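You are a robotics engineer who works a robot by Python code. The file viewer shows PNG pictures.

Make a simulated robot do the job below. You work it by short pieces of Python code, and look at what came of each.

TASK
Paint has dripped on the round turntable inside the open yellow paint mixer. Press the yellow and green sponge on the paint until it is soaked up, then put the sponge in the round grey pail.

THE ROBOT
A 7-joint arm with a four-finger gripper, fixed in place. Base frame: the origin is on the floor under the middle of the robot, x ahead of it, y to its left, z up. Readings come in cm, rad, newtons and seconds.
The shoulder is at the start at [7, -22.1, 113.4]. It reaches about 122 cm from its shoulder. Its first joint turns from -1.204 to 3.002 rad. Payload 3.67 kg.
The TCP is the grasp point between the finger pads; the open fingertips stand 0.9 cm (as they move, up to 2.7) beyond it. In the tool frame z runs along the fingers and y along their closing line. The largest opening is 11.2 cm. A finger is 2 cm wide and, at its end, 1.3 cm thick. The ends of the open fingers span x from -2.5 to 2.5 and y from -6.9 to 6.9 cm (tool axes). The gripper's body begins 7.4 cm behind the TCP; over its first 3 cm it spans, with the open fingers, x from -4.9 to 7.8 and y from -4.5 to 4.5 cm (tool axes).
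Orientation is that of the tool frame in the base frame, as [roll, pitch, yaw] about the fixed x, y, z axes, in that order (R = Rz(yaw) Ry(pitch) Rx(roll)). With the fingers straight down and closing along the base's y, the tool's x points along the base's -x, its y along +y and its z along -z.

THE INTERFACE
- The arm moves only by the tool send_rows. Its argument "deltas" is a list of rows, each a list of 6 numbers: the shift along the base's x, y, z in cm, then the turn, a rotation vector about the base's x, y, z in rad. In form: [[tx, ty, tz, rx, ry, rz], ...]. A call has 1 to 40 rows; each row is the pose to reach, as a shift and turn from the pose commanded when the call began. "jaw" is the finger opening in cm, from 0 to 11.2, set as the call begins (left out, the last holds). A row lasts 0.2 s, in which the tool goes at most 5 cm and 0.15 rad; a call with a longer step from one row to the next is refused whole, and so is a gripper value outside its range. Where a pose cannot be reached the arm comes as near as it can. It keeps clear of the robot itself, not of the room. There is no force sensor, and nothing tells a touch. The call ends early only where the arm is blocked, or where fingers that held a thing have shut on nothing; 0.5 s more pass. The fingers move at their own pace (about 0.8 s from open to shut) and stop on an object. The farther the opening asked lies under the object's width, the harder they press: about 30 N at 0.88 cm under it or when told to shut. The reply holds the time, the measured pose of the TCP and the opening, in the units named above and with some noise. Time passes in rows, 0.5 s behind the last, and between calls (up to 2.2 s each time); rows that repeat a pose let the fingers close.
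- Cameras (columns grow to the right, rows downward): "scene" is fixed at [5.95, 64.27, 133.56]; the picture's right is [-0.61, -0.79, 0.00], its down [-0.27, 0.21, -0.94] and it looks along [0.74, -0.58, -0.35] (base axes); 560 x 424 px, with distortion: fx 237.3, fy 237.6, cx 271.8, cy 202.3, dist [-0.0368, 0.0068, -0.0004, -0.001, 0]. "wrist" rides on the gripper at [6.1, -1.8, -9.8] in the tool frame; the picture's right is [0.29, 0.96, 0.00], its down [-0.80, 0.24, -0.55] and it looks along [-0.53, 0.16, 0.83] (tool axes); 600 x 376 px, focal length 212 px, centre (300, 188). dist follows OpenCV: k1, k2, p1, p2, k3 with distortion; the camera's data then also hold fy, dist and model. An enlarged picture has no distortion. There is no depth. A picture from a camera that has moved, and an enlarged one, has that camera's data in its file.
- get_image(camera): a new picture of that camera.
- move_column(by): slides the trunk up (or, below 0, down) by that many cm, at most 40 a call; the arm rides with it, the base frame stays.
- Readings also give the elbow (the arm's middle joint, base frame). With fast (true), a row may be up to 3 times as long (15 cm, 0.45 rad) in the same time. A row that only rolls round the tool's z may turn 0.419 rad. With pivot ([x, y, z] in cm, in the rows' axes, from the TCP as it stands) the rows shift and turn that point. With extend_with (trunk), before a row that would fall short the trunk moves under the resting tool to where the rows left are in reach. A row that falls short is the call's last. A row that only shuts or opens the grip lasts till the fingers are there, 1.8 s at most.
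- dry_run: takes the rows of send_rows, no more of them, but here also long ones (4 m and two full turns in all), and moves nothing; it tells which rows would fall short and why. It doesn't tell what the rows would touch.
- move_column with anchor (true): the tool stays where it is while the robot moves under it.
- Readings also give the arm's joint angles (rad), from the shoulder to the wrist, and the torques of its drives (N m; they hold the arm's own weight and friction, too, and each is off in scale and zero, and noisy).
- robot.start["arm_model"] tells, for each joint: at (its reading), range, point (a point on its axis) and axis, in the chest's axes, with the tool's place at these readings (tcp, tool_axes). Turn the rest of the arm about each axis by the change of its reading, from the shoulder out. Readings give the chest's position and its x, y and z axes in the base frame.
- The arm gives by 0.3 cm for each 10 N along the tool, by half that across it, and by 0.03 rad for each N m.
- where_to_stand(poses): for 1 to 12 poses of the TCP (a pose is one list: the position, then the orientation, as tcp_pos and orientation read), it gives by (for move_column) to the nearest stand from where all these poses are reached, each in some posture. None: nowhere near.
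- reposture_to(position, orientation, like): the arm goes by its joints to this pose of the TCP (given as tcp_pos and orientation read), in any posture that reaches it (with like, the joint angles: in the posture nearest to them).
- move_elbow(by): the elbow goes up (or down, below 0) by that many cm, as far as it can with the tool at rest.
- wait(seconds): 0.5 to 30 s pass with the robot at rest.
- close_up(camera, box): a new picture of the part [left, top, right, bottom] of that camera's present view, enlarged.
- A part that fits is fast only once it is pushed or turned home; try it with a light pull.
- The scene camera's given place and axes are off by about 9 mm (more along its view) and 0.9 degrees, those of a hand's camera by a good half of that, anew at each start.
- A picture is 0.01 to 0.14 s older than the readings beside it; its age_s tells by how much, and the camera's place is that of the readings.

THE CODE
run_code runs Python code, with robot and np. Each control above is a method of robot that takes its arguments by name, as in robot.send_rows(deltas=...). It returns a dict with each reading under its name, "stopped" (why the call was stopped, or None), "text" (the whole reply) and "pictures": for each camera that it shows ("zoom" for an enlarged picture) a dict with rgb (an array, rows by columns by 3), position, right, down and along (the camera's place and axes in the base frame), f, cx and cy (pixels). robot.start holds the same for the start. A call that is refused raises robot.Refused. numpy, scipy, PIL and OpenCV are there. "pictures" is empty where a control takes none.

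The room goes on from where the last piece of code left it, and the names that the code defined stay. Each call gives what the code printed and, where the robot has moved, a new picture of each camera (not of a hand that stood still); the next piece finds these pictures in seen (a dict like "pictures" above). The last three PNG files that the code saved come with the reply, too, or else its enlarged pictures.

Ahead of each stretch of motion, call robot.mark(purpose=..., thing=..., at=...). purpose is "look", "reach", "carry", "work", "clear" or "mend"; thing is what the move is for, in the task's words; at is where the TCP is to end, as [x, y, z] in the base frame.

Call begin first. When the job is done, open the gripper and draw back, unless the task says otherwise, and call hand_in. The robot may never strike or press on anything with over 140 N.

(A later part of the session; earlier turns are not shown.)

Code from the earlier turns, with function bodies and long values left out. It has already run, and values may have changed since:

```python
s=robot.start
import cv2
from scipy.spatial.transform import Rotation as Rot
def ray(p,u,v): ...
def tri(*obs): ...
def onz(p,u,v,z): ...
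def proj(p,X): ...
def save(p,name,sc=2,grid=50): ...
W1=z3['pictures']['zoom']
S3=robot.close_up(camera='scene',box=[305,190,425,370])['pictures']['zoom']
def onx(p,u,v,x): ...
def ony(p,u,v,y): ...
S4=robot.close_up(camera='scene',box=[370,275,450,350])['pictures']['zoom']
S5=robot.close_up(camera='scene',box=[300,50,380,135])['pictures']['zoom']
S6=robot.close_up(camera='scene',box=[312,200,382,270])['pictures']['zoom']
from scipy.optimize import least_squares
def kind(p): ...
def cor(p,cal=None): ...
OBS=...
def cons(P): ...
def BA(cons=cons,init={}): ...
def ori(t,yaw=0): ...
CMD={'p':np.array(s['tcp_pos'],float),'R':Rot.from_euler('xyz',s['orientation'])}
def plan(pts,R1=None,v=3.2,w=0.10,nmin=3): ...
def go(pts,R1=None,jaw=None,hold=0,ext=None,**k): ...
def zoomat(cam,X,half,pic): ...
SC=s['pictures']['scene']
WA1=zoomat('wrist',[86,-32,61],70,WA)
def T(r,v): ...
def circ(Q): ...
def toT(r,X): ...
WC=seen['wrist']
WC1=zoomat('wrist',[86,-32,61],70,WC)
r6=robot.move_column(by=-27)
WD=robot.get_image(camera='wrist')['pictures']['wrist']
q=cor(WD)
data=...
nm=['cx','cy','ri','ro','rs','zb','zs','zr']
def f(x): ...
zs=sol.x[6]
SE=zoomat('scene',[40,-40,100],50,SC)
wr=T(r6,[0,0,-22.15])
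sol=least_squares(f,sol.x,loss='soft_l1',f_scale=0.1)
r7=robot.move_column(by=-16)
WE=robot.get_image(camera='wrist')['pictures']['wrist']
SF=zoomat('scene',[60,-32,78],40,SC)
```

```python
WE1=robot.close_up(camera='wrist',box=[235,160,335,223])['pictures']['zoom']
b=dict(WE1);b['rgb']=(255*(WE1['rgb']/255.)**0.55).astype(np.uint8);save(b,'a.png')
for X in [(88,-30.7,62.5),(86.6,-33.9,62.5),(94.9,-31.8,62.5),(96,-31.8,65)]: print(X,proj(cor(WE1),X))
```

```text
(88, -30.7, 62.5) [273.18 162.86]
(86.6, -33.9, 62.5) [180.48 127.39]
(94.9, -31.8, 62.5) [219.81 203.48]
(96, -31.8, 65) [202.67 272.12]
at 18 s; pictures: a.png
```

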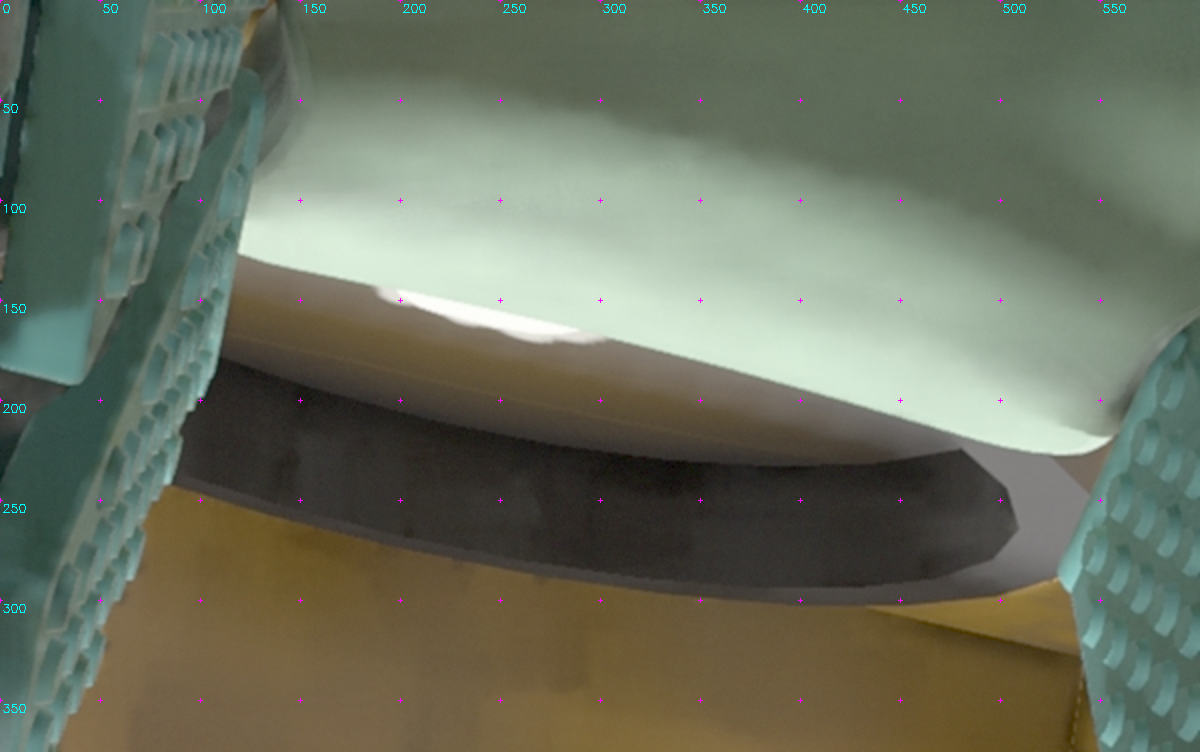

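```python
print(tri((cor(WE1),268,171),(cor(WA1),315,239),(cor(WC1),309,131)))
robot.mark(purpose='carry',thing='yellow and green sponge',at=[84.4,-31.7,68.8])
r8=go([(72,-31.8,70.8),(81.7,-31.7,70.5),(84.4,-31.7,68.8)],v=2.4)
WF=robot.get_image(camera='wrist')['pictures']['wrist']
WF1=robot.close_up(camera='wrist',box=[190,0,450,163])['pictures']['zoom']
SG=robot.close_up(camera='scene',box=[312,195,382,270])['pictures']['zoom']
save(WF1,'a.png');save(SG,'b.png')
```

```text
(array([ 87.73, -30.73,  62.88]), [0.1, 0.08, 0.1])
None time: 21.0
tcp_pos: [84.18, -31.78, 68.87]
orientation: [3.137, 0.695, -3.14]
gripper_width: 5.26
joint angles: [2.244, 0.962, 1.004, 1.866, 1.368, 1.016, -2.178]
joint torques: [33.88, -11.49, 25.51, -3.41, -1.15, -0.49, 0.17]
elbow: [33.84, -63.14, 89.3]
joints allow a turn about the tool's z of: [5.236, -0.873]
trunk travel left (down, up): [-15.2, 68.8]
chest position: [-0.05, -0.11, 70.32]
chest axes: [[1.0, 0.0, -0.0003], [0.0, 1.0, 0.0007], [0.0003, -0.0007, 1.0]]
at 21 s; pictures: scene, wrist, a.png, b.png
```

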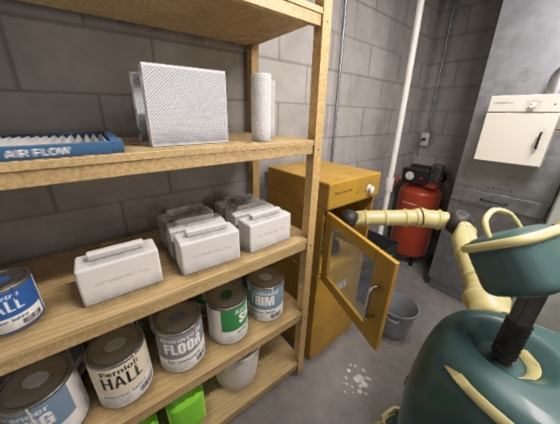

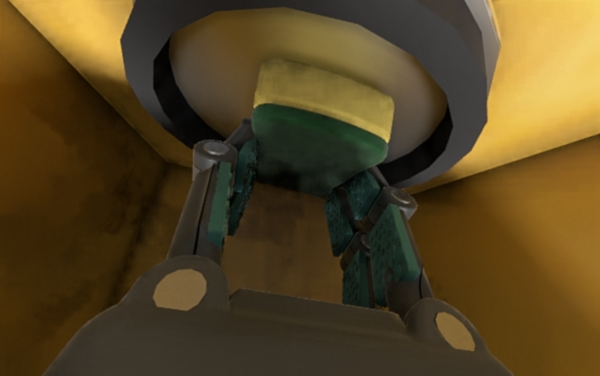

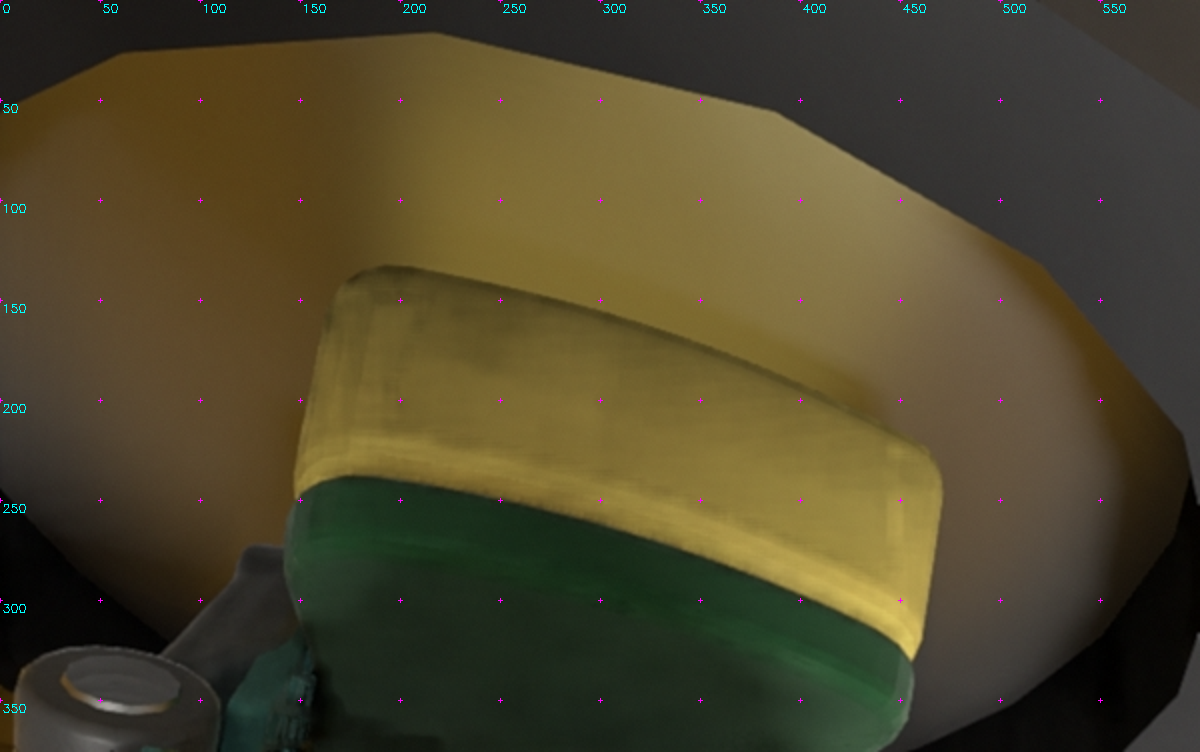

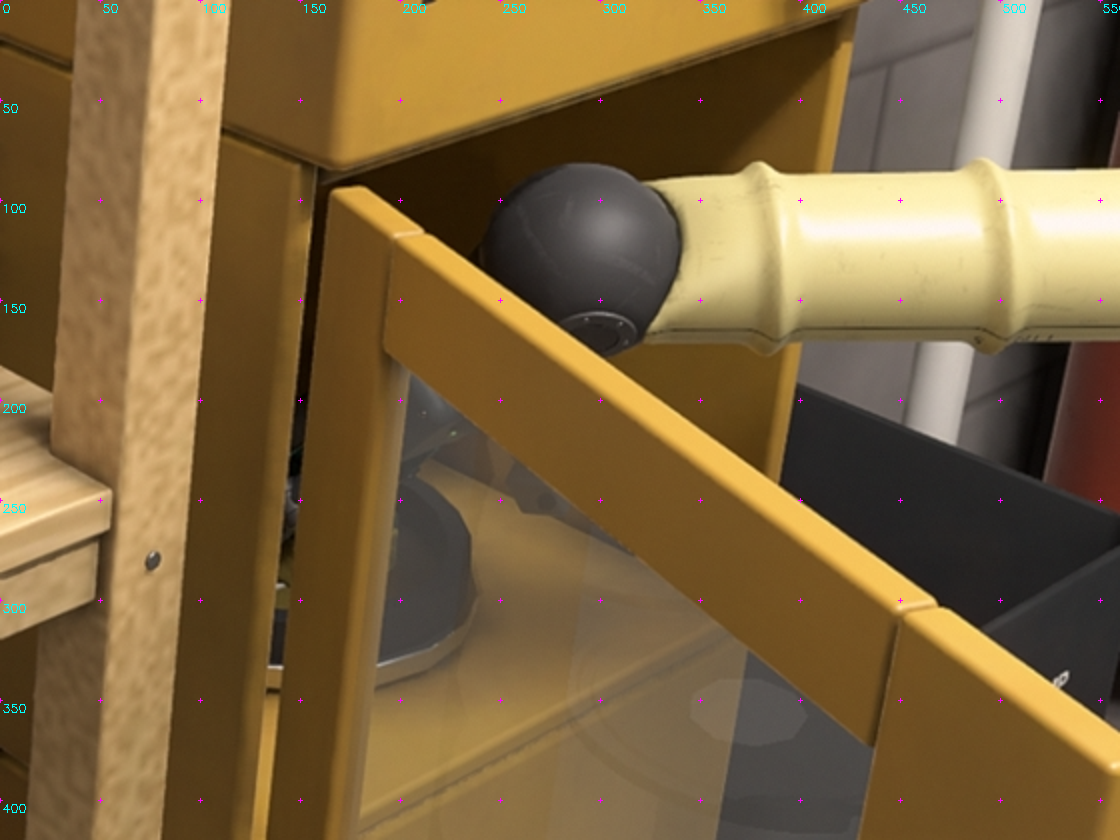

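```python
for z in (64.6,65,65.4):
    print(z,circ([onz(cor(WF1),u,v,z) for u,v in [(217,16),(62,26),(388,55),(521,131),(592,217)]]))
AM=s['arm_model']
def fk(q):
    R=Rot.identity();t=np.zeros(3);ax=[];pt=[]
    for i in range(7):
        a=R.apply(AM['axis'][i]);p=R.apply(AM['point'][i])+t;ax.append(a);pt.append(p)
        Q=Rot.from_rotvec(a/np.linalg.norm(a)*(q[i]-AM['at'][i]));R=Q*R;t=Q.apply(t-p)+p
    tcp=R.apply(AM['tcp'])+t
    return tcp,np.array([np.cross(a,(tcp-p)/100) for a,p in zip(ax,pt)])
def force(r,r0):
    _,J=fk(r['joint angles']);w=1/np.array([1.5,1.5,1,1,.3,.3,.1])
    return -np.linalg.lstsq(J*w[:,None],(np.array(r['joint torques'])-r0['joint torques'])*w,rcond=None)[0]
robot.mark(purpose='work',thing='paint on the turntable',at=[84.4,-31.7,66.55])
r9=go([(84.4,-31.7,66.55)],v=0.6,hold=10)
print(force(r9,r8))
WG1=robot.close_up(camera='wrist',box=[190,30,450,193])['pictures']['zoom']
SG=robot.close_up(camera='scene',box=[318,232,352,262])['pictures']['zoom']
save(WG1,'a.png');save(SG,'b.png')
```

```text
64.6 (array([ 87.16, -31.89]), np.float64(9.641574866760903))
65 (array([ 86.4 , -31.98]), np.float64(9.13766385130736))
65.4 (array([ 85.64, -32.08]), np.float64(8.63375283585516))
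None time: 24.1
tcp_pos: [84.07, -31.68, 66.83]
orientation: [3.137, 0.7, 3.141]
gripper_width: 5.36
joint angles: [2.227, 0.965, 0.99, 1.88, 1.333, 0.991, -2.15]
joint torques: [27.95, -11.57, 19.45, -2.36, -0.33, 0.15, 0.17]
elbow: [33.52, -62.93, 88.74]
joints allow a turn about the tool's z of: [5.236, -0.873]
trunk travel left (down, up): [-15.2, 68.8]
chest position: [-0.09, -0.08, 70.32]
chest axes: [[1.0, 0.0, 0.0004], [0.0, 1.0, 0.0003], [-0.0004, -0.0003, 1.0]]
[-1.29  0.25  9.19]
at 24 s; pictures: scene, wrist, a.png, b.png
```

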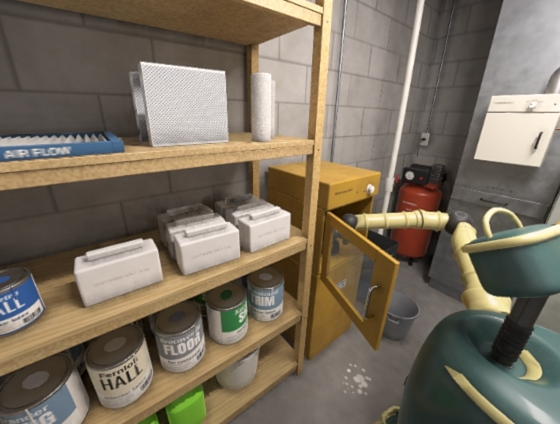

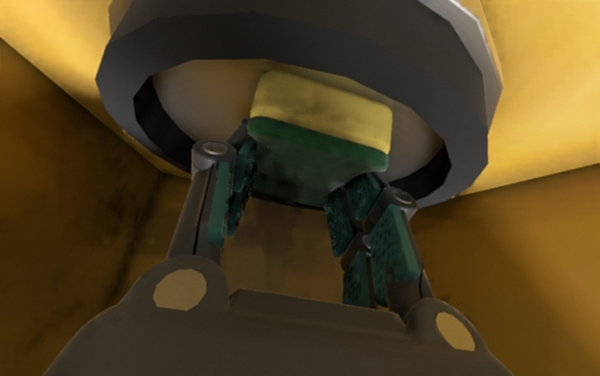

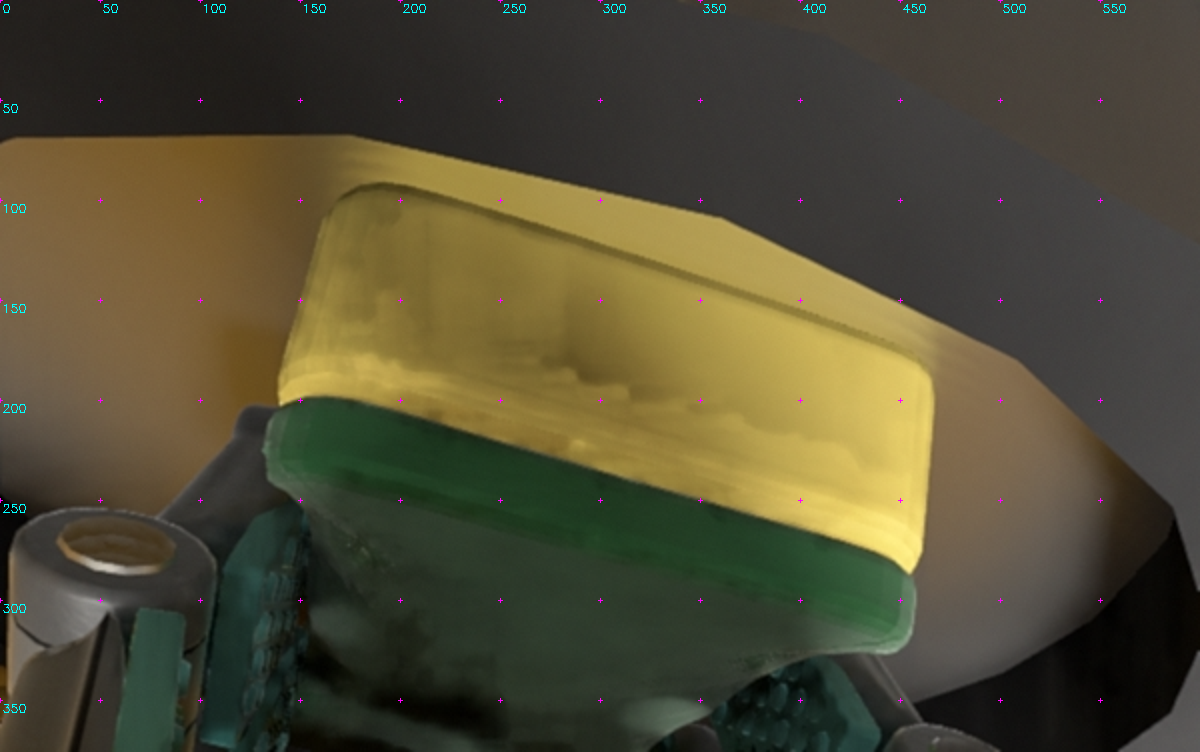

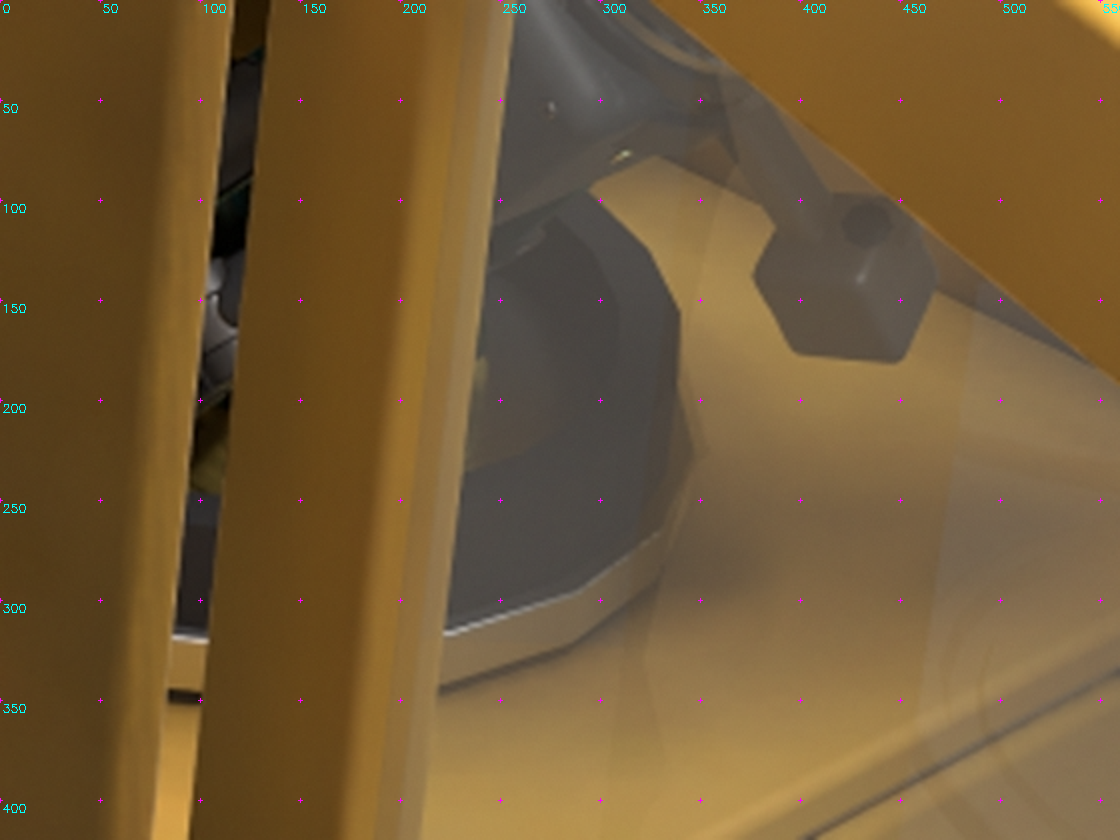

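```python
r10=robot.wait(seconds=4);print(r10['tcp_pos'],r10['gripper_width'],force(r10,r8))
WG2=robot.close_up(camera='wrist',box=[190,30,450,193])['pictures']['zoom'];save(WG2,'a.png')
paint=[onz(cor(WC1),u,v,62.85) for u,v in [(293,9),(313,9),(332,33),(347,65),(352,86),(340,108),(328,124),(309,131),(290,123),(271,110),(264,90),(267,43)]]
Rr=Rot.from_euler('xyz',r8['orientation'])
def campic(p,R):
    D=R*Rr.inv();q=dict(WF)
    q['position']=np.array(p)+D.apply(WF['position']-np.array(r8['tcp_pos']))
    for k in ('right','down','along'): q[k]=D.apply(WF[k])
    return cor(q)
for p,t in [((81,-31.7,72),50),((78,-31.7,73),50),((78,-31.7,73),53),((76,-31.7,75),50),((74,-31.7,76),50),((72,-31.7,77),50),((72,-31.7,77),52),((80,-31.7,74),50),((80,-31.7,74),48)]:
    q=campic(p,ori(t));uv=np.array([proj(q,X) for X in paint])
    edge=np.interp(uv[:,0],[258,275,330,390],[66,58,70,96])
    print(p,t,uv[:,1].min().round(),(edge-uv[:,1]).min().round(),np.array(p)+ori(t).apply([0,0,-22.15]))
```

```text
[84.07, -31.68, 66.83] 5.36 [0.5  0.97 8.52]
(81, -31.7, 72) 50 52.0 -38.0 [ 64.03 -31.7   86.24]
(78, -31.7, 73) 50 67.0 -44.0 [ 61.03 -31.7   87.24]
(78, -31.7, 73) 53 61.0 -37.0 [ 60.31 -31.7   86.33]
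(76, -31.7, 75) 50 62.0 -36.0 [ 59.03 -31.7   89.24]
(74, -31.7, 76) 50 66.0 -37.0 [ 57.03 -31.7   90.24]
(72, -31.7, 77) 50 70.0 -38.0 [ 55.03 -31.7   91.24]
(72, -31.7, 77) 52 64.0 -32.0 [ 54.55 -31.7   90.64]
(80, -31.7, 74) 50 37.0 -24.0 [ 63.03 -31.7   88.24]
(80, -31.7, 74) 48 42.0 -29.0 [ 63.54 -31.7   88.82]
at 28 s; pictures: scene, wrist, a.png
```

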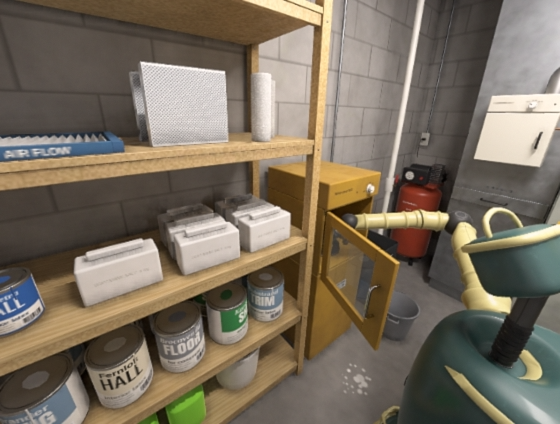

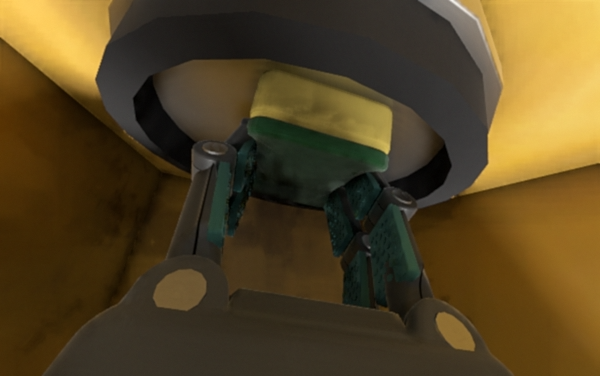

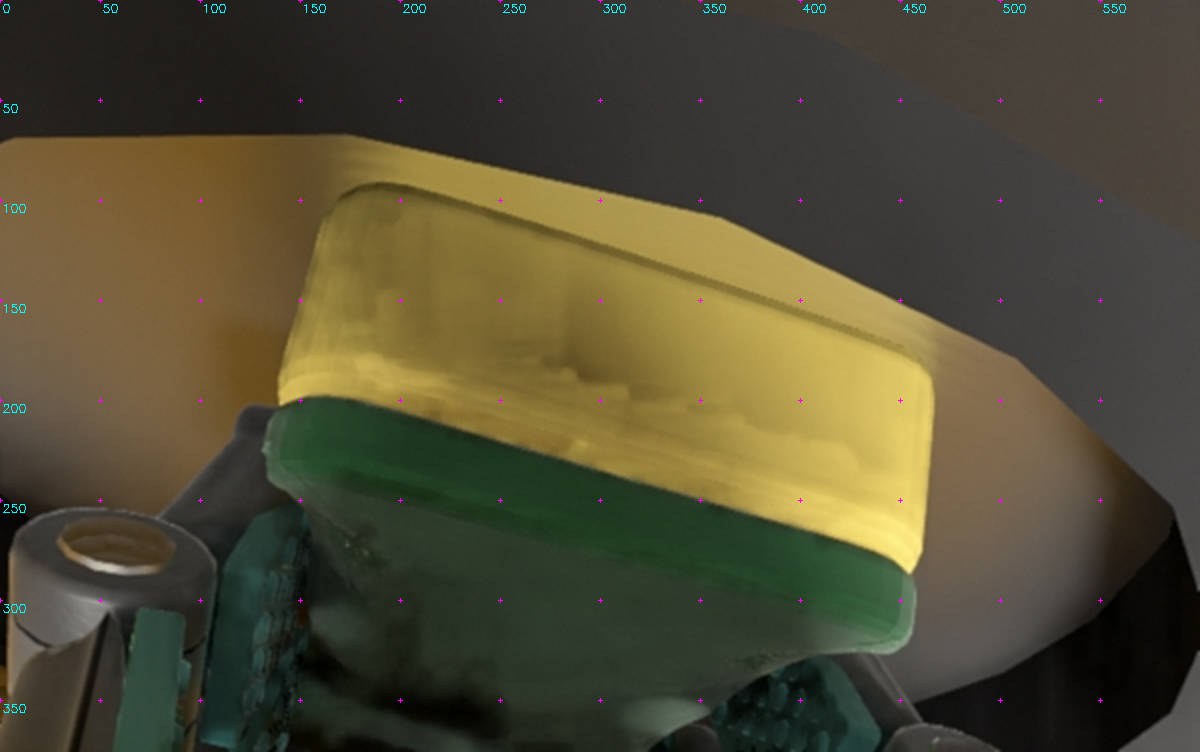

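```python
for p,t in [((82,-31.7,75),55),((83,-31.7,75),55),((82,-31.7,75.5),56),((83,-31.7,75),57),((82,-31.7,75.5),58),((81,-31.7,76),58)]:
    q=campic(p,ori(t));uv=np.array([proj(q,X) for X in paint])
    edge=np.interp(uv[:,0],[258,275,330,390],[66,58,70,96])
    rows=np.array(plan([p],ori(t),v=2))
    ws=np.array([CMD['p']+r[:3]+(Rot.from_rotvec(r[3:])*CMD['R']).apply([0,0,-22.15]) for r in rows])
    cl=min(np.hypot(np.minimum(ws[:,0]-68.2,0),ws[:,2]-94.7).min(),np.hypot(np.minimum(ws[:,0]-70.5,0),ws[:,2]-93.3).min())-4.6
    print(p,t,uv[:,1].min().round(),(edge-uv[:,1]).min().round(),ws[-1],cl)
```

```text
(82, -31.7, 75) 55 -19.0 13.0 [ 63.86 -31.7   87.7 ] 3.63445186253745
(83, -31.7, 75) 55 -37.0 22.0 [ 64.86 -31.7   87.7 ] 3.1535644650988823
(82, -31.7, 75.5) 56 -31.0 22.0 [ 63.64 -31.7   87.89] 3.6007045074263253
(83, -31.7, 75) 57 -45.0 28.0 [ 64.42 -31.7   87.06] 3.8698401151694934
(82, -31.7, 75.5) 58 -39.0 29.0 [ 63.22 -31.7   87.24] 4.1231530593037835
(81, -31.7, 76) 58 -30.0 26.0 [ 62.22 -31.7   87.74] 4.141875466039531
at 28 s; pictures: none, as the robot has not moved
```

```python
robot.mark(purpose='carry',thing='yellow and green sponge',at=[80.7,-31.7,75.2])
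r11=go([(80.7,-31.7,75.2)],ori(55.5),v=2)
WH=robot.get_image(camera='wrist')['pictures']['wrist']
WH1=robot.close_up(camera='wrist',box=[200,0,400,125])['pictures']['zoom']
SG=robot.close_up(camera='scene',box=[318,232,352,262])['pictures']['zoom']
b=dict(WH1);b['rgb']=WH1['rgb'].copy()
for X in paint:
    u,v=proj(cor(WH1),X);cv2.circle(b['rgb'],(int(u),int(v)),1,(255,0,0),-1)
save(b,'a.png',grid=0);save(SG,'b.png',grid=0)
```

```text
None time: 29.9
tcp_pos: [80.58, -31.59, 75.15]
orientation: [3.136, 0.967, 3.137]
gripper_width: 5.29
joint angles: [2.323, 1.066, 1.023, 2.039, 1.082, 0.984, -1.99]
joint torques: [30.19, -14.58, 24.62, -3.3, -1.29, -0.33, 0.18]
elbow: [28.44, -66.02, 87.87]
joints allow a turn about the tool's z of: [5.236, -1.047]
trunk travel left (down, up): [-15.2, 68.8]
chest position: [-0.05, -0.1, 70.29]
chest axes: [[1.0, 0.0, -0.0002], [0.0, 1.0, 0.0006], [0.0002, -0.0006, 1.0]]
at 30 s; pictures: scene, wrist, a.png, b.png
```

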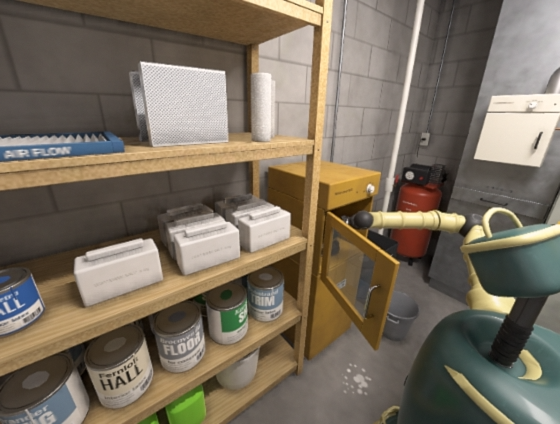

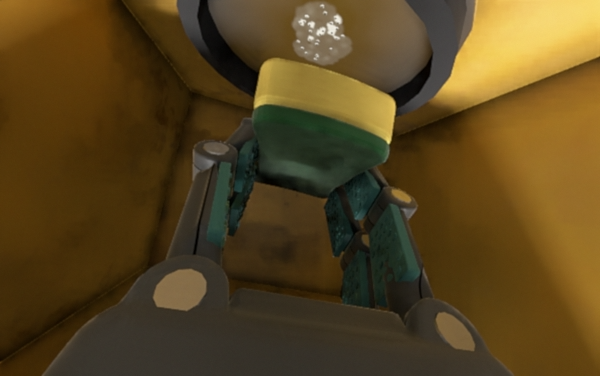

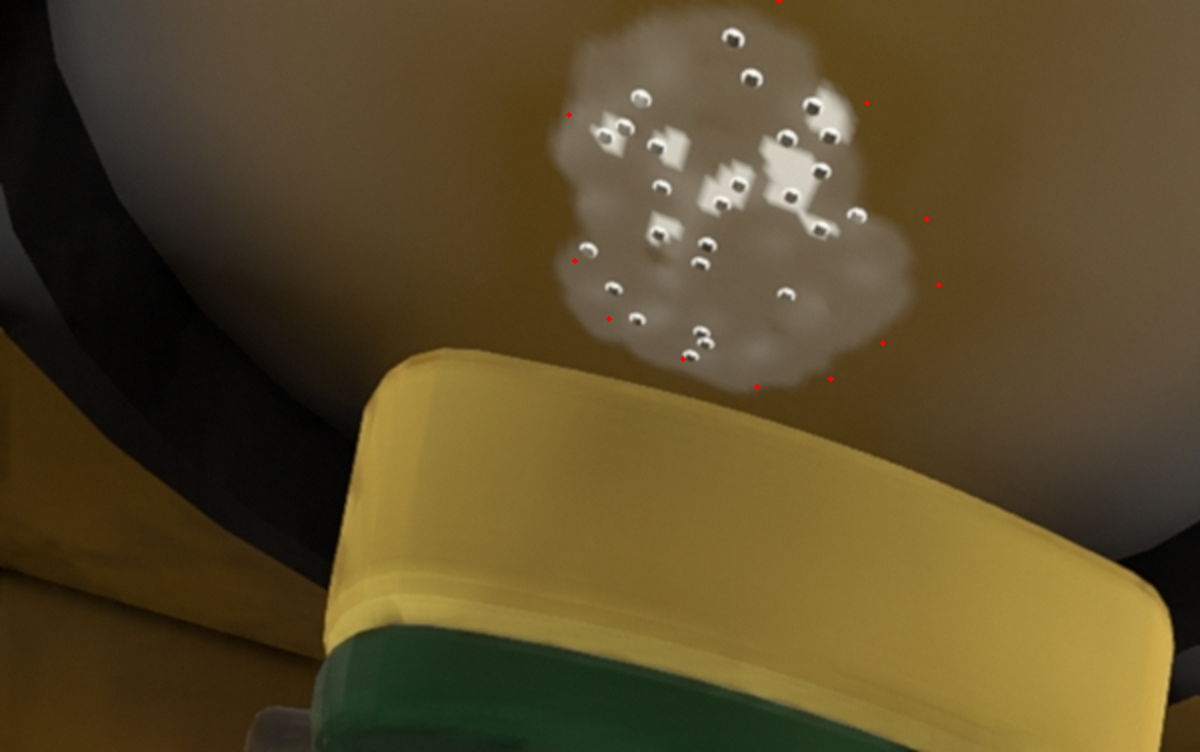

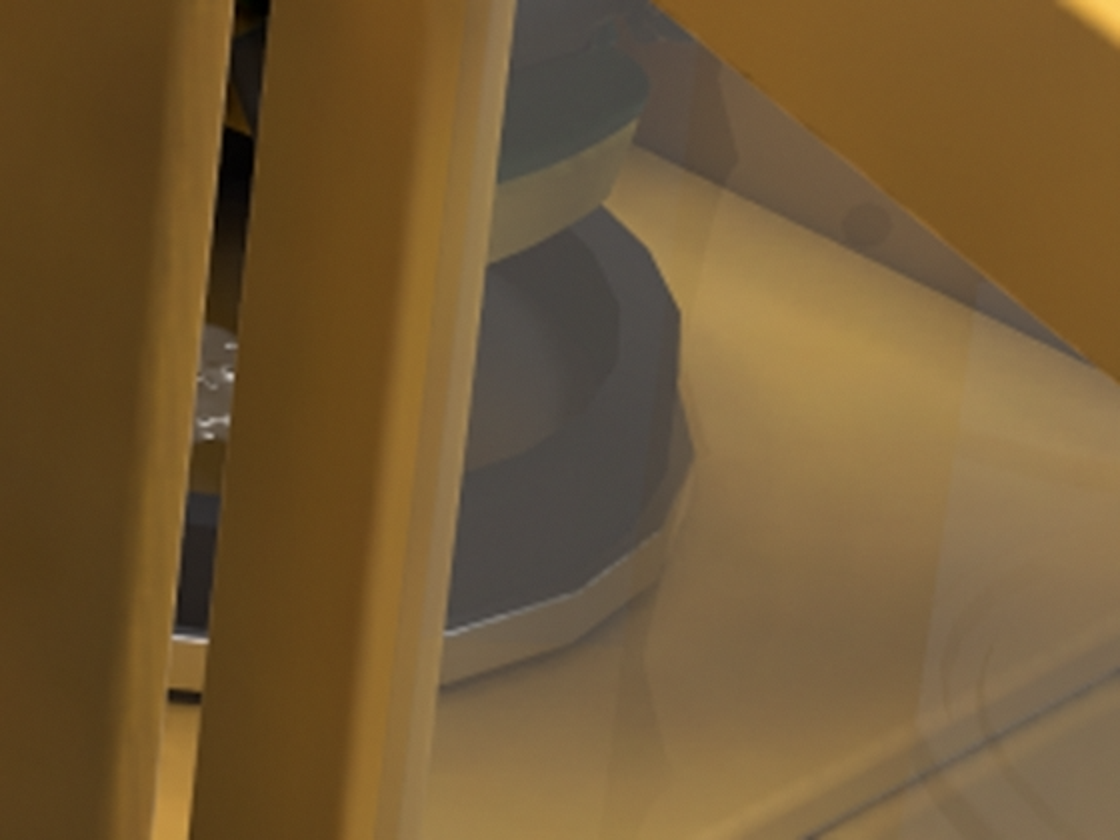

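```python
print([onz(cor(WH1),u,v,62.85) for u,v in [(355,3),(372,196),(277,72),(456,140),(395,85)]])
robot.mark(purpose='work',thing='paint on the turntable',at=[84.5,-31.85,66.45])
r12=go([(84.1,-31.85,68.8),(84.5,-31.85,66.45)],ori(40),v=1.6)
print(force(r12,r8))
r13=robot.wait(seconds=15);print(r13['tcp_pos'],r13['gripper_width'],force(r13,r8))
WG2=robot.close_up(camera='wrist',box=[190,30,450,193])['pictures']['zoom'];save(WG2,'a.png')
```

```text
[array([ 81.85, -33.  ,  62.85]), array([ 87.86, -30.82,  62.85]), array([ 84.44, -34.38,  62.85]), array([ 84.48, -29.47,  62.85]), array([ 83.51, -31.52,  62.85])]
None time: 31.9
tcp_pos: [84.29, -31.73, 66.86]
orientation: [-3.14, 0.699, -3.139]
gripper_width: 5.31
joint angles: [2.229, 0.962, 0.984, 1.876, 1.332, 0.991, -2.15]
joint torques: [28.95, -11.13, 19.55, -2.79, -0.32, 0.13, 0.02]
elbow: [33.83, -62.97, 88.5]
joints allow a turn about the tool's z of: [5.236, -0.873]
trunk travel left (down, up): [-15.2, 68.8]
chest position: [-0.09, -0.08, 70.32]
chest axes: [[1.0, 0.0, 0.0004], [0.0, 1.0, 0.0002], [-0.0004, -0.0002, 1.0]]
[-0.99  0.67  8.42]
[84.3, -31.73, 66.84] 5.31 [-1.47 -0.12  8.73]
at 47 s; pictures: scene, wrist, a.png
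```

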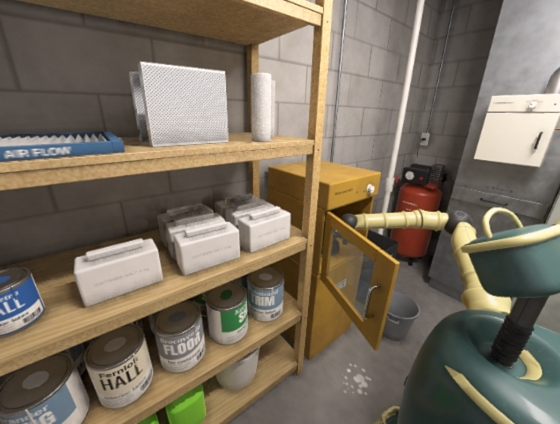

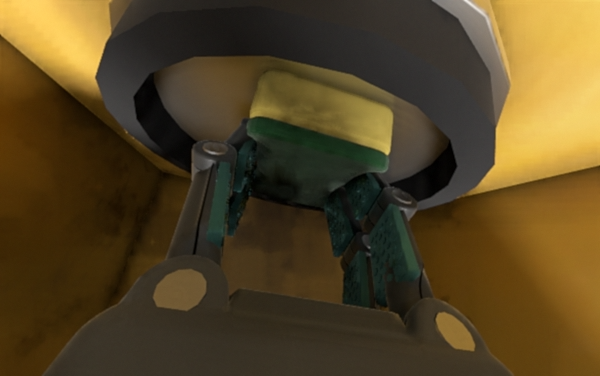

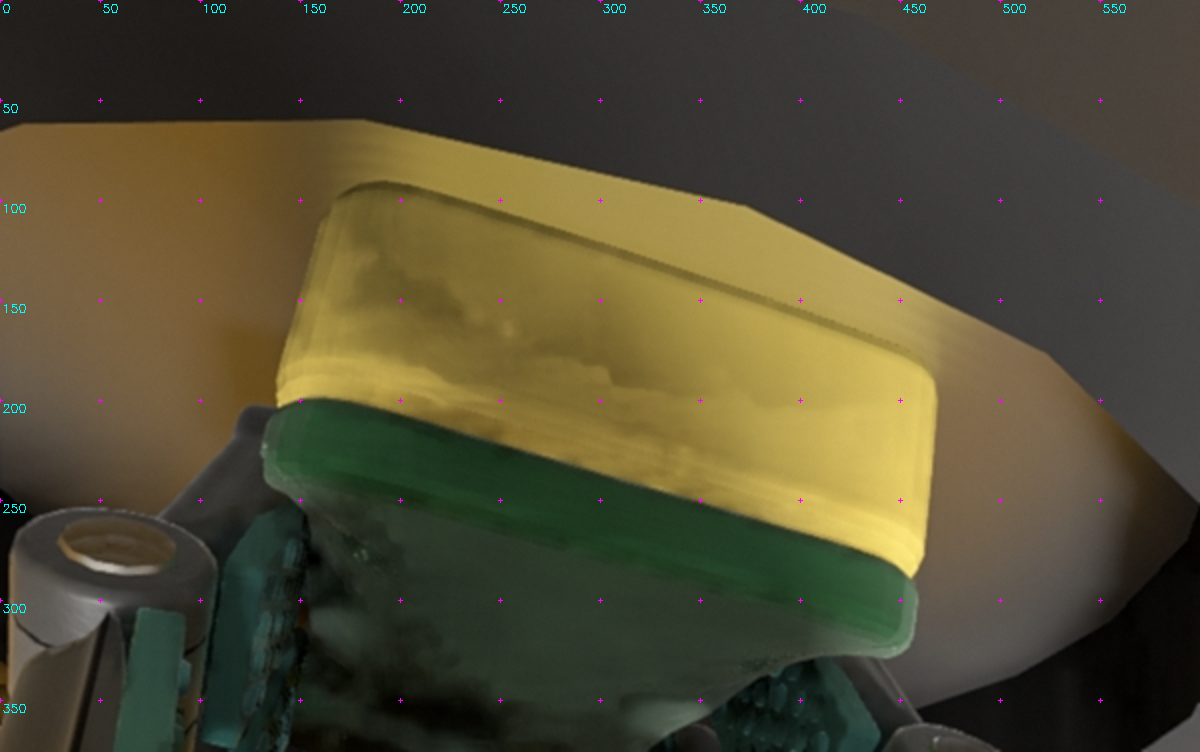

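```python
robot.mark(purpose='carry',thing='yellow and green sponge',at=[80.7,-31.7,75.2])
r14=go([(80.7,-31.7,75.2)],ori(55.5),v=2)
WI1=robot.close_up(camera='wrist',box=[200,0,400,125])['pictures']['zoom']
save(WI1,'a.png',grid=0)
```

```text
None time: 48.8
tcp_pos: [80.55, -31.69, 75.39]
orientation: [3.139, 0.969, -3.14]
gripper_width: 5.29
joint angles: [2.328, 1.066, 1.021, 2.039, 1.082, 0.986, -1.99]
joint torques: [29.22, -14.58, 24.76, -3.0, -1.42, -0.46, 0.26]
elbow: [28.47, -65.93, 88.19]
joints allow a turn about the tool's z of: [5.236, -1.047]
trunk travel left (down, up): [-15.2, 68.8]
chest position: [-0.06, -0.11, 70.31]
chest axes: [[1.0, 0.0, -0.0002], [0.0, 1.0, 0.0007], [0.0002, -0.0007, 1.0]]
at 49 s; pictures: scene, wrist, a.png
```

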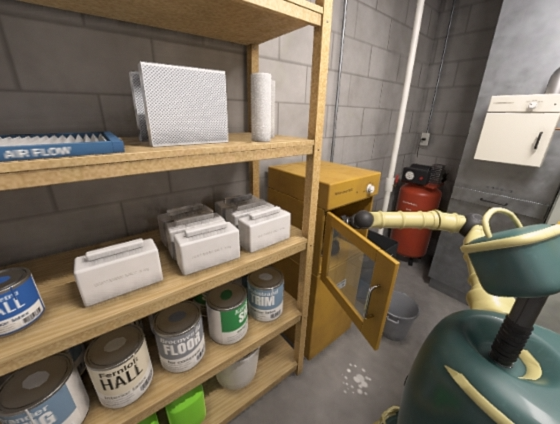

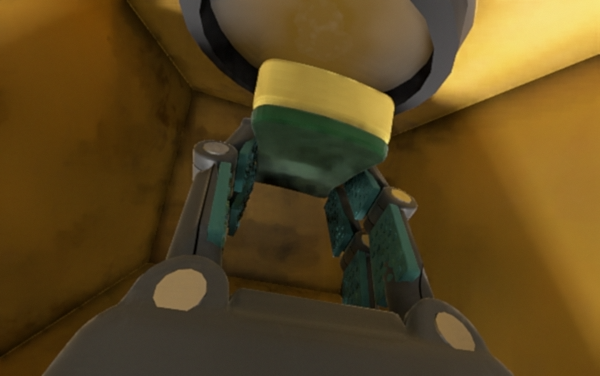

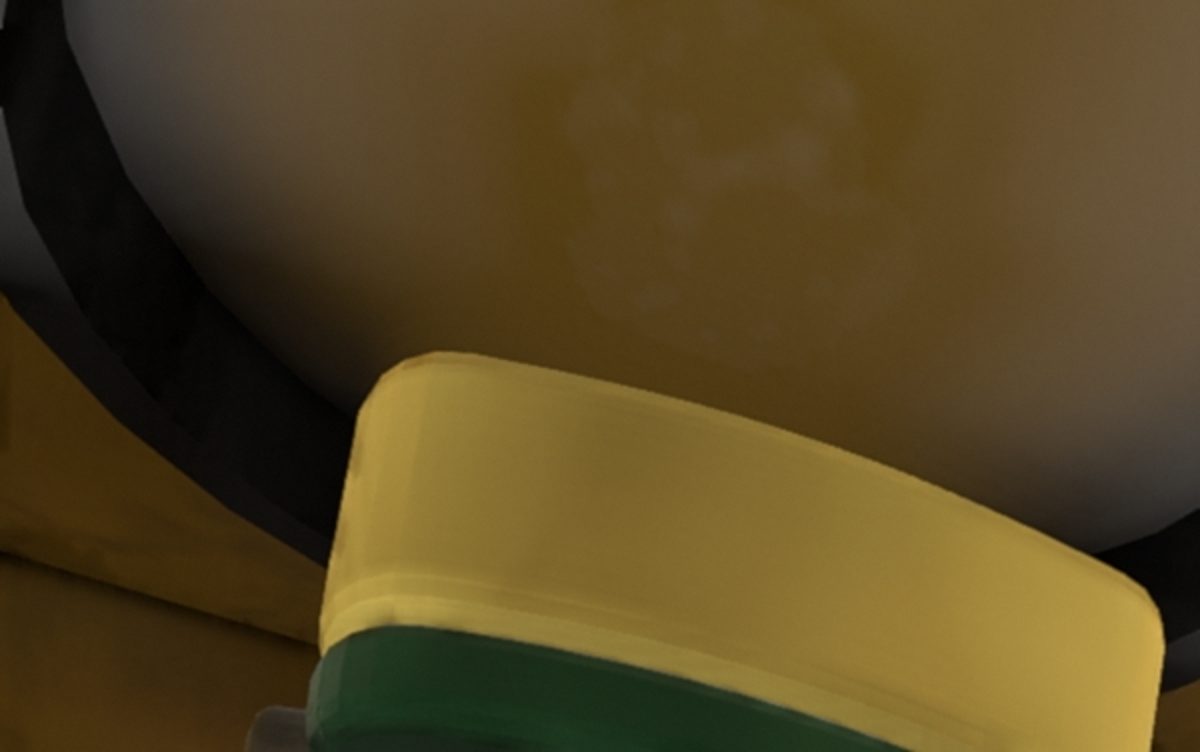

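```python
print('bin corner',tri((cor(S3),351,119),(cor(W1),128,100)),onz(cor(W1),268,95,0))
dp=[(S4,[(180,85),(250,108),(305,145),(332,195),(315,230),(270,242),(215,235),(155,210)]),(W1,[(250,71),(270,60),(281,25),(280,3),(167,0),(180,26),(200,48),(225,65)])]
def g(x): return [np.hypot(*(onz(cor(p),u,v,x[2])[:2]-x[:2]))-x[3] for p,pts in dp for u,v in pts]
so=least_squares(g,[52,-69,24,12]);print(so.x,np.array(so.fun))
rows=plan([(66,-33,74),(57,-45,66),(53.6,-67,46),(53.6,-71,36)],ori(8,-55),v=3.8)
print(len(rows),robot.dry_run(deltas=rows)['text'])
for r in rows:
    R=Rot.from_rotvec(r[3:])*CMD['R'];p=CMD['p']+r[:3];w=p+R.apply([0,0,-22.15])
    print(p,w,np.linalg.norm(w-[7,-22,70.3]).round(1))
print(robot.dry_run(deltas=rows+[list(np.array(rows[-1])+[0,0,-28,0,0,0])])['text'])
```

```text
bin corner (array([ 63.18, -62.41,  66.11]), [5.4, 5.4]) [ 73.13 -77.05   0.  ]
[ 52.74 -72.05  22.06  12.66] [-0.18 -0.11  0.31  0.13 -0.08 -0.2  -0.08  0.21  0.29 -0.15 -0.31  0.25
 -0.19  0.07 -0.05  0.08]
24 every row is in reach
[ 80.23 -31.7   75.2 ] [ 62.02 -31.64  87.82] 58.5
[ 78.82 -31.72  75.18] [ 60.78 -31.47  88.03] 57.4
[ 76.55 -31.79  75.11] [ 58.79 -31.24  88.34] 55.6
[ 73.55 -31.97  74.94] [ 56.2  -31.03  88.69] 53.3
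[ 70.05 -32.32  74.61] [ 53.28 -30.9   89.01] 50.7
[ 66.87 -32.82  74.16] [ 50.77 -30.93  89.25] 48.5
[ 64.22 -33.79  73.43] [ 48.83 -31.48  89.19] 46.9
[ 61.74 -36.08  71.96] [ 47.1  -33.4   88.36] 45.4
[ 59.56 -39.2   69.97] [ 45.72 -36.19  87.  ] 44.5
[ 57.88 -42.53  67.77] [ 44.88 -39.25  85.4 ] 44.3
[ 56.87 -45.49  65.63] [ 44.73 -41.99  83.83] 44.8
[ 56.16 -48.36  63.5 ] [ 44.92 -44.7   82.24] 45.8
[ 55.51 -51.41  61.26] [ 45.21 -47.63  80.5 ] 47.1
[ 54.94 -54.51  58.89] [ 45.59 -50.67  78.6 ] 48.8
[ 54.46 -57.58  56.41] [ 46.08 -53.74  76.55] 50.7
[ 54.08 -60.51  53.8 ] [ 46.69 -56.71  74.34] 52.9
[ 53.8  -63.19  51.08] [ 47.41 -59.5   71.96] 55.2
[ 53.64 -65.53  48.22] [ 48.25 -62.    69.42] 57.5
[ 53.6  -67.43  45.23] [ 49.22 -64.11  66.69] 59.7
[ 53.6  -68.92  42.12] [ 50.17 -65.84  63.78] 61.9
[ 53.6  -69.92  39.5 ] [ 50.9  -67.07  61.3 ] 63.6
[ 53.6  -70.55  37.56] [ 51.42 -67.87  59.44] 64.8
[ 53.6  -70.89  36.39] [ 51.73 -68.33  58.31] 65.5
[ 53.6 -71.   36. ] [ 51.83 -68.47  57.93] 65.7
every row is in reach
at 49 s; pictures: scene, wrist
```

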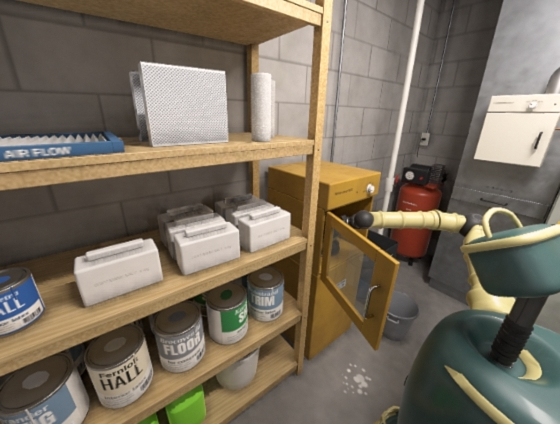

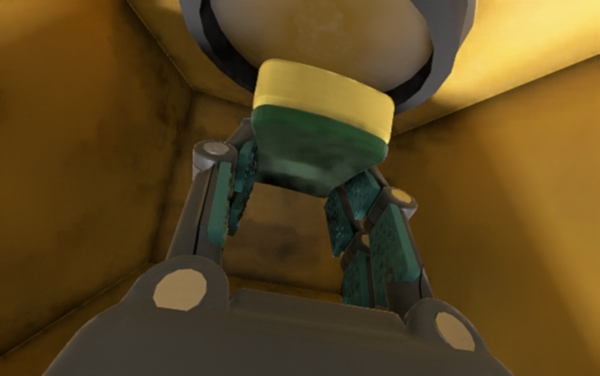

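```python
o,d1=ray(cor(W1),10,65);_,d2=ray(cor(W1),115,92);n=np.cross(d1,d2)
o2,d=ray(cor(S3),351,121);X=o2+d*((o-o2)@n)/(d@n);print(X,onz(cor(W1),128,100,X[2]),onz(cor(W1),10,65,X[2]))
```

```text
[  74.03 -104.49   45.46] [ 73.69 -77.65  45.46] [ 73.74 -98.03  45.46]
at 49 s; pictures: none, as the robot has not moved
```

```python
robot.mark(purpose='carry',thing='yellow and green sponge',at=[53.8,-73.3,35])
r15=go([(66,-33,74),(57,-45,66),(53.8,-68,46),(53.8,-73.3,35)],ori(6,-55),v=3.8)
WJ=robot.get_image(camera='wrist')['pictures']['wrist']
SH=robot.close_up(camera='scene',box=[365,240,465,345])['pictures']['zoom']
save(WJ,'a.png');save(SH,'b.png')
```

```text
None time: 54.0
tcp_pos: [53.7, -73.08, 35.12]
orientation: [3.136, 0.106, 2.185]
gripper_width: 5.29
joint angles: [2.292, 1.724, 0.691, 1.812, 1.332, 1.386, -2.028]
joint torques: [14.35, -23.65, 26.22, 2.86, -0.57, 0.16, 0.19]
elbow: [4.93, -73.84, 64.71]
joints allow a turn about the tool's z of: [5.061, -0.873]
trunk travel left (down, up): [-15.2, 68.8]
chest position: [-0.02, -0.71, 70.41]
chest axes: [[1.0, 0.0, -0.0003], [0.0001, 1.0, 0.0084], [0.0003, -0.0084, 1.0]]
at 54 s; pictures: scene, wrist, a.png, b.png
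```

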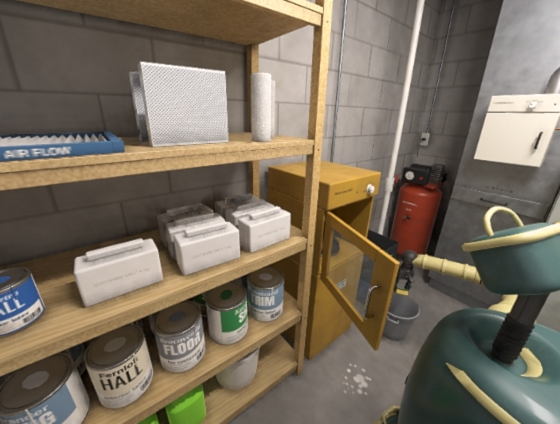

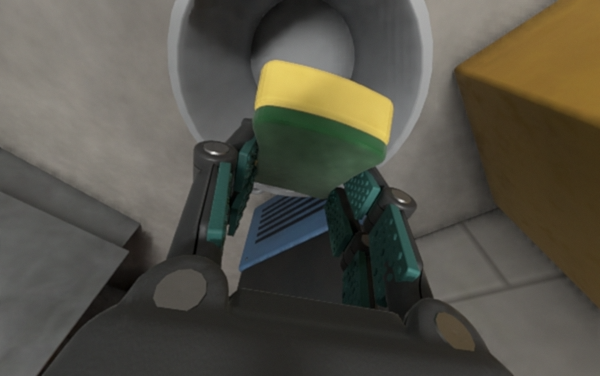

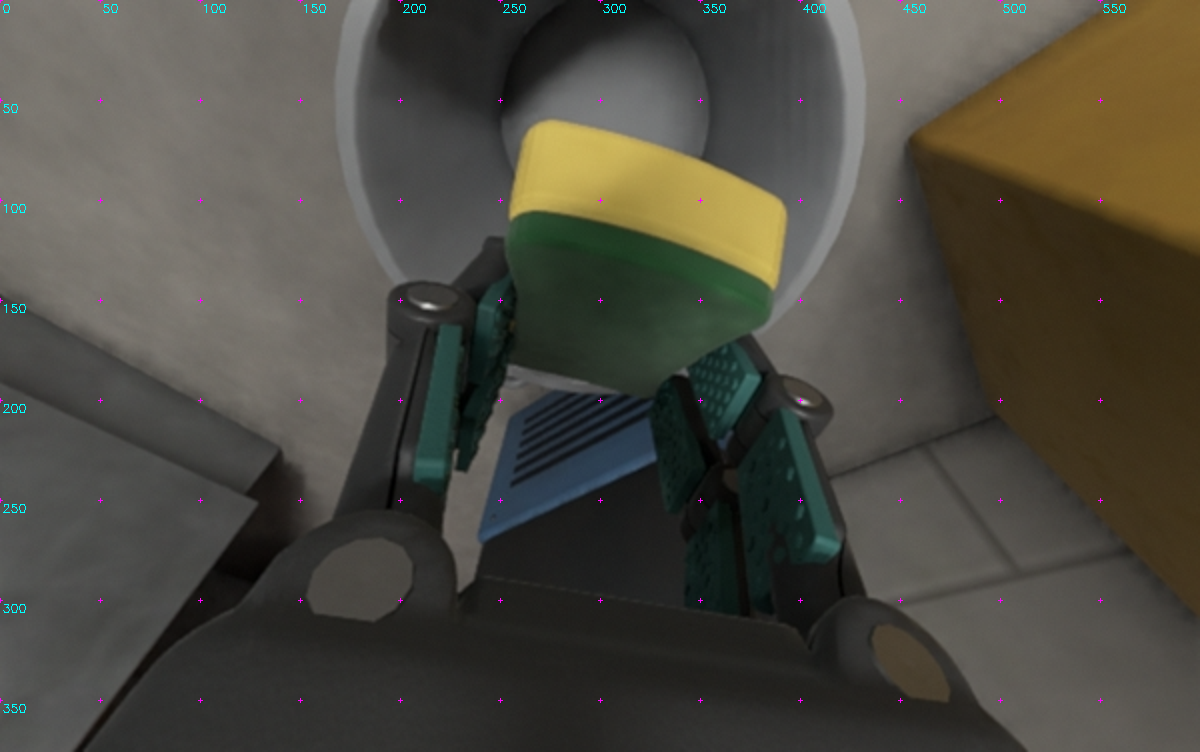

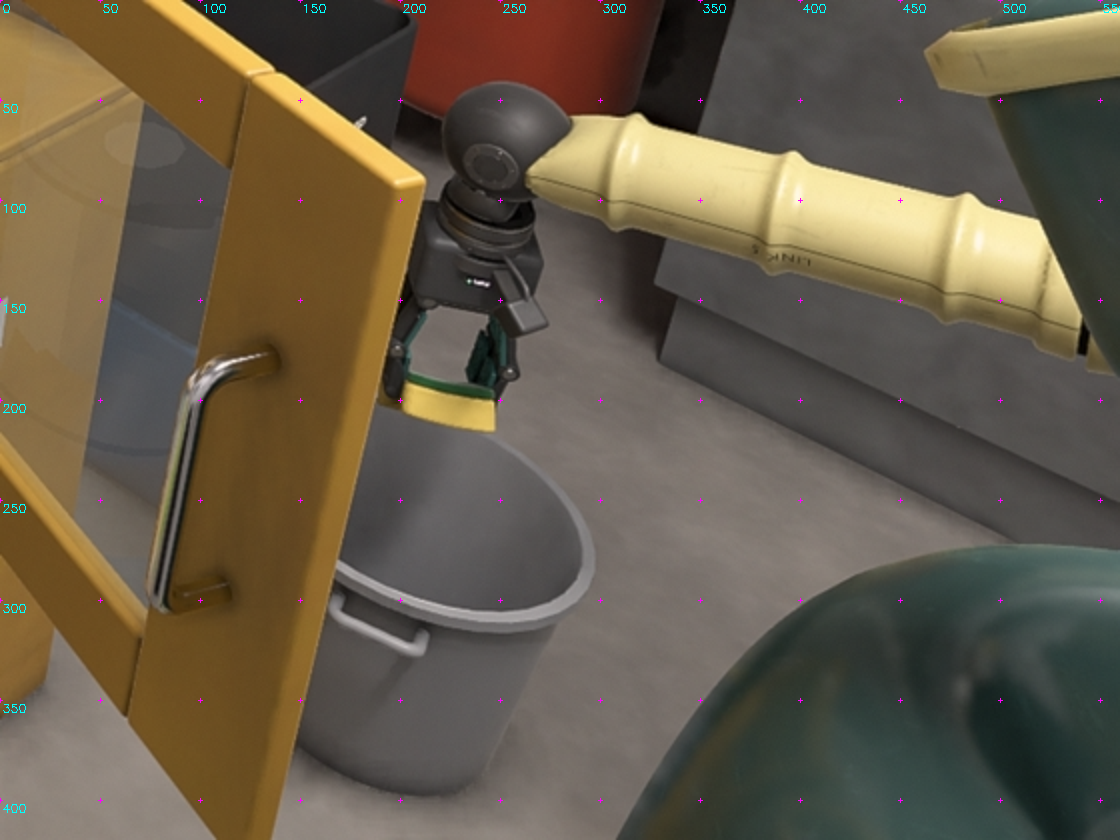

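```python
outer=[(174,0),(167,45),(175,100),(192,138),(424,0),(433,50),(422,105),(395,155),(280,194)]
inner=[(183,0),(177,45),(184,100),(203,138),(414,0),(423,50),(412,105),(395,138)]
bot=[(250,55),(256,28),(275,3),(330,5),(347,25),(354,55),(351,78),(255,80)]
for z in (21,22,23,24): print(z,circ([onz(cor(WJ),u,v,z) for u,v in outer]),circ([onz(cor(WJ),u,v,z) for u,v in inner]))
for z in (0.5,1.5,3): print(z,circ([onz(cor(WJ),u,v,z) for u,v in bot]))
print('floor corner',onz(cor(WJ),455,70,0))
# camera body's outer corners in the tool frame
for uv in [(420,98),(390,141),(388,74),(395,65)]:
    print(toT(s,ony(cor(S5),*uv,8.55-2.0)))
for t in (6,2):
    R=ori(t,-55)
    print(t,'cam',R.apply([10,-3.5,-12.5]),R.apply([7.8,-3.5,-10]),'sponge',[R.apply(ori(40).inv().apply(v)) for v in [(5.1,3.2,-4.4),(5.1,-3.2,-4.4),(5.1,3.2,-1.1),(-4.3,3.2,-4.4),(-4.3,-3.2,-4.4)]])
```

```text
21 (array([ 53.13, -73.25]), np.float64(13.217966735990867)) (array([ 52.65, -72.92]), np.float64(12.186823267235114))
22 (array([ 52.9 , -73.03]), np.float64(12.64866541412218)) (array([ 52.43, -72.72]), np.float64(11.661933567178412))
23 (array([ 52.66, -72.81]), np.float64(12.079364092253288)) (array([ 52.22, -72.51]), np.float64(11.137043867121319))
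24 (array([ 52.42, -72.58]), np.float64(11.51006277038464)) (array([ 52.01, -72.3 ]), np.float64(10.612154167064203))
0.5 (array([ 52.9 , -72.93]), np.float64(9.277841717513194))
1.5 (array([ 52.78, -72.82]), np.float64(9.065620931638321))
3 (array([ 52.6 , -72.66]), np.float64(8.747289752826463))
floor corner [ 70.92 -51.57   0.  ]
[  8.51  -2.   -11.85]
[  7.11  -2.   -10.07]
[  6.49  -2.   -13.19]
[  6.84  -2.   -13.54]
6 cam [-9.32  7.21 11.39] [-7.92  5.2   9.13] sponge [array([ 3.64,  0.39, -6.5 ]), array([-1.61, -3.28, -6.5 ]), array([ 4.69, -1.12, -3.76]), array([-0.83,  6.77, -1.24]), array([-6.08,  3.1 , -1.24])]
2 cam [-8.85  6.54 12.14] [-7.54  4.66  9.72] sponge [array([ 3.37,  0.76, -6.61]), array([-1.87, -2.91, -6.61]), array([ 4.54, -0.9 , -4.01]), array([-0.88,  6.83, -0.82]), array([-6.12,  3.16, -0.82])]
at 54 s; pictures: none, as the robot has not moved
```

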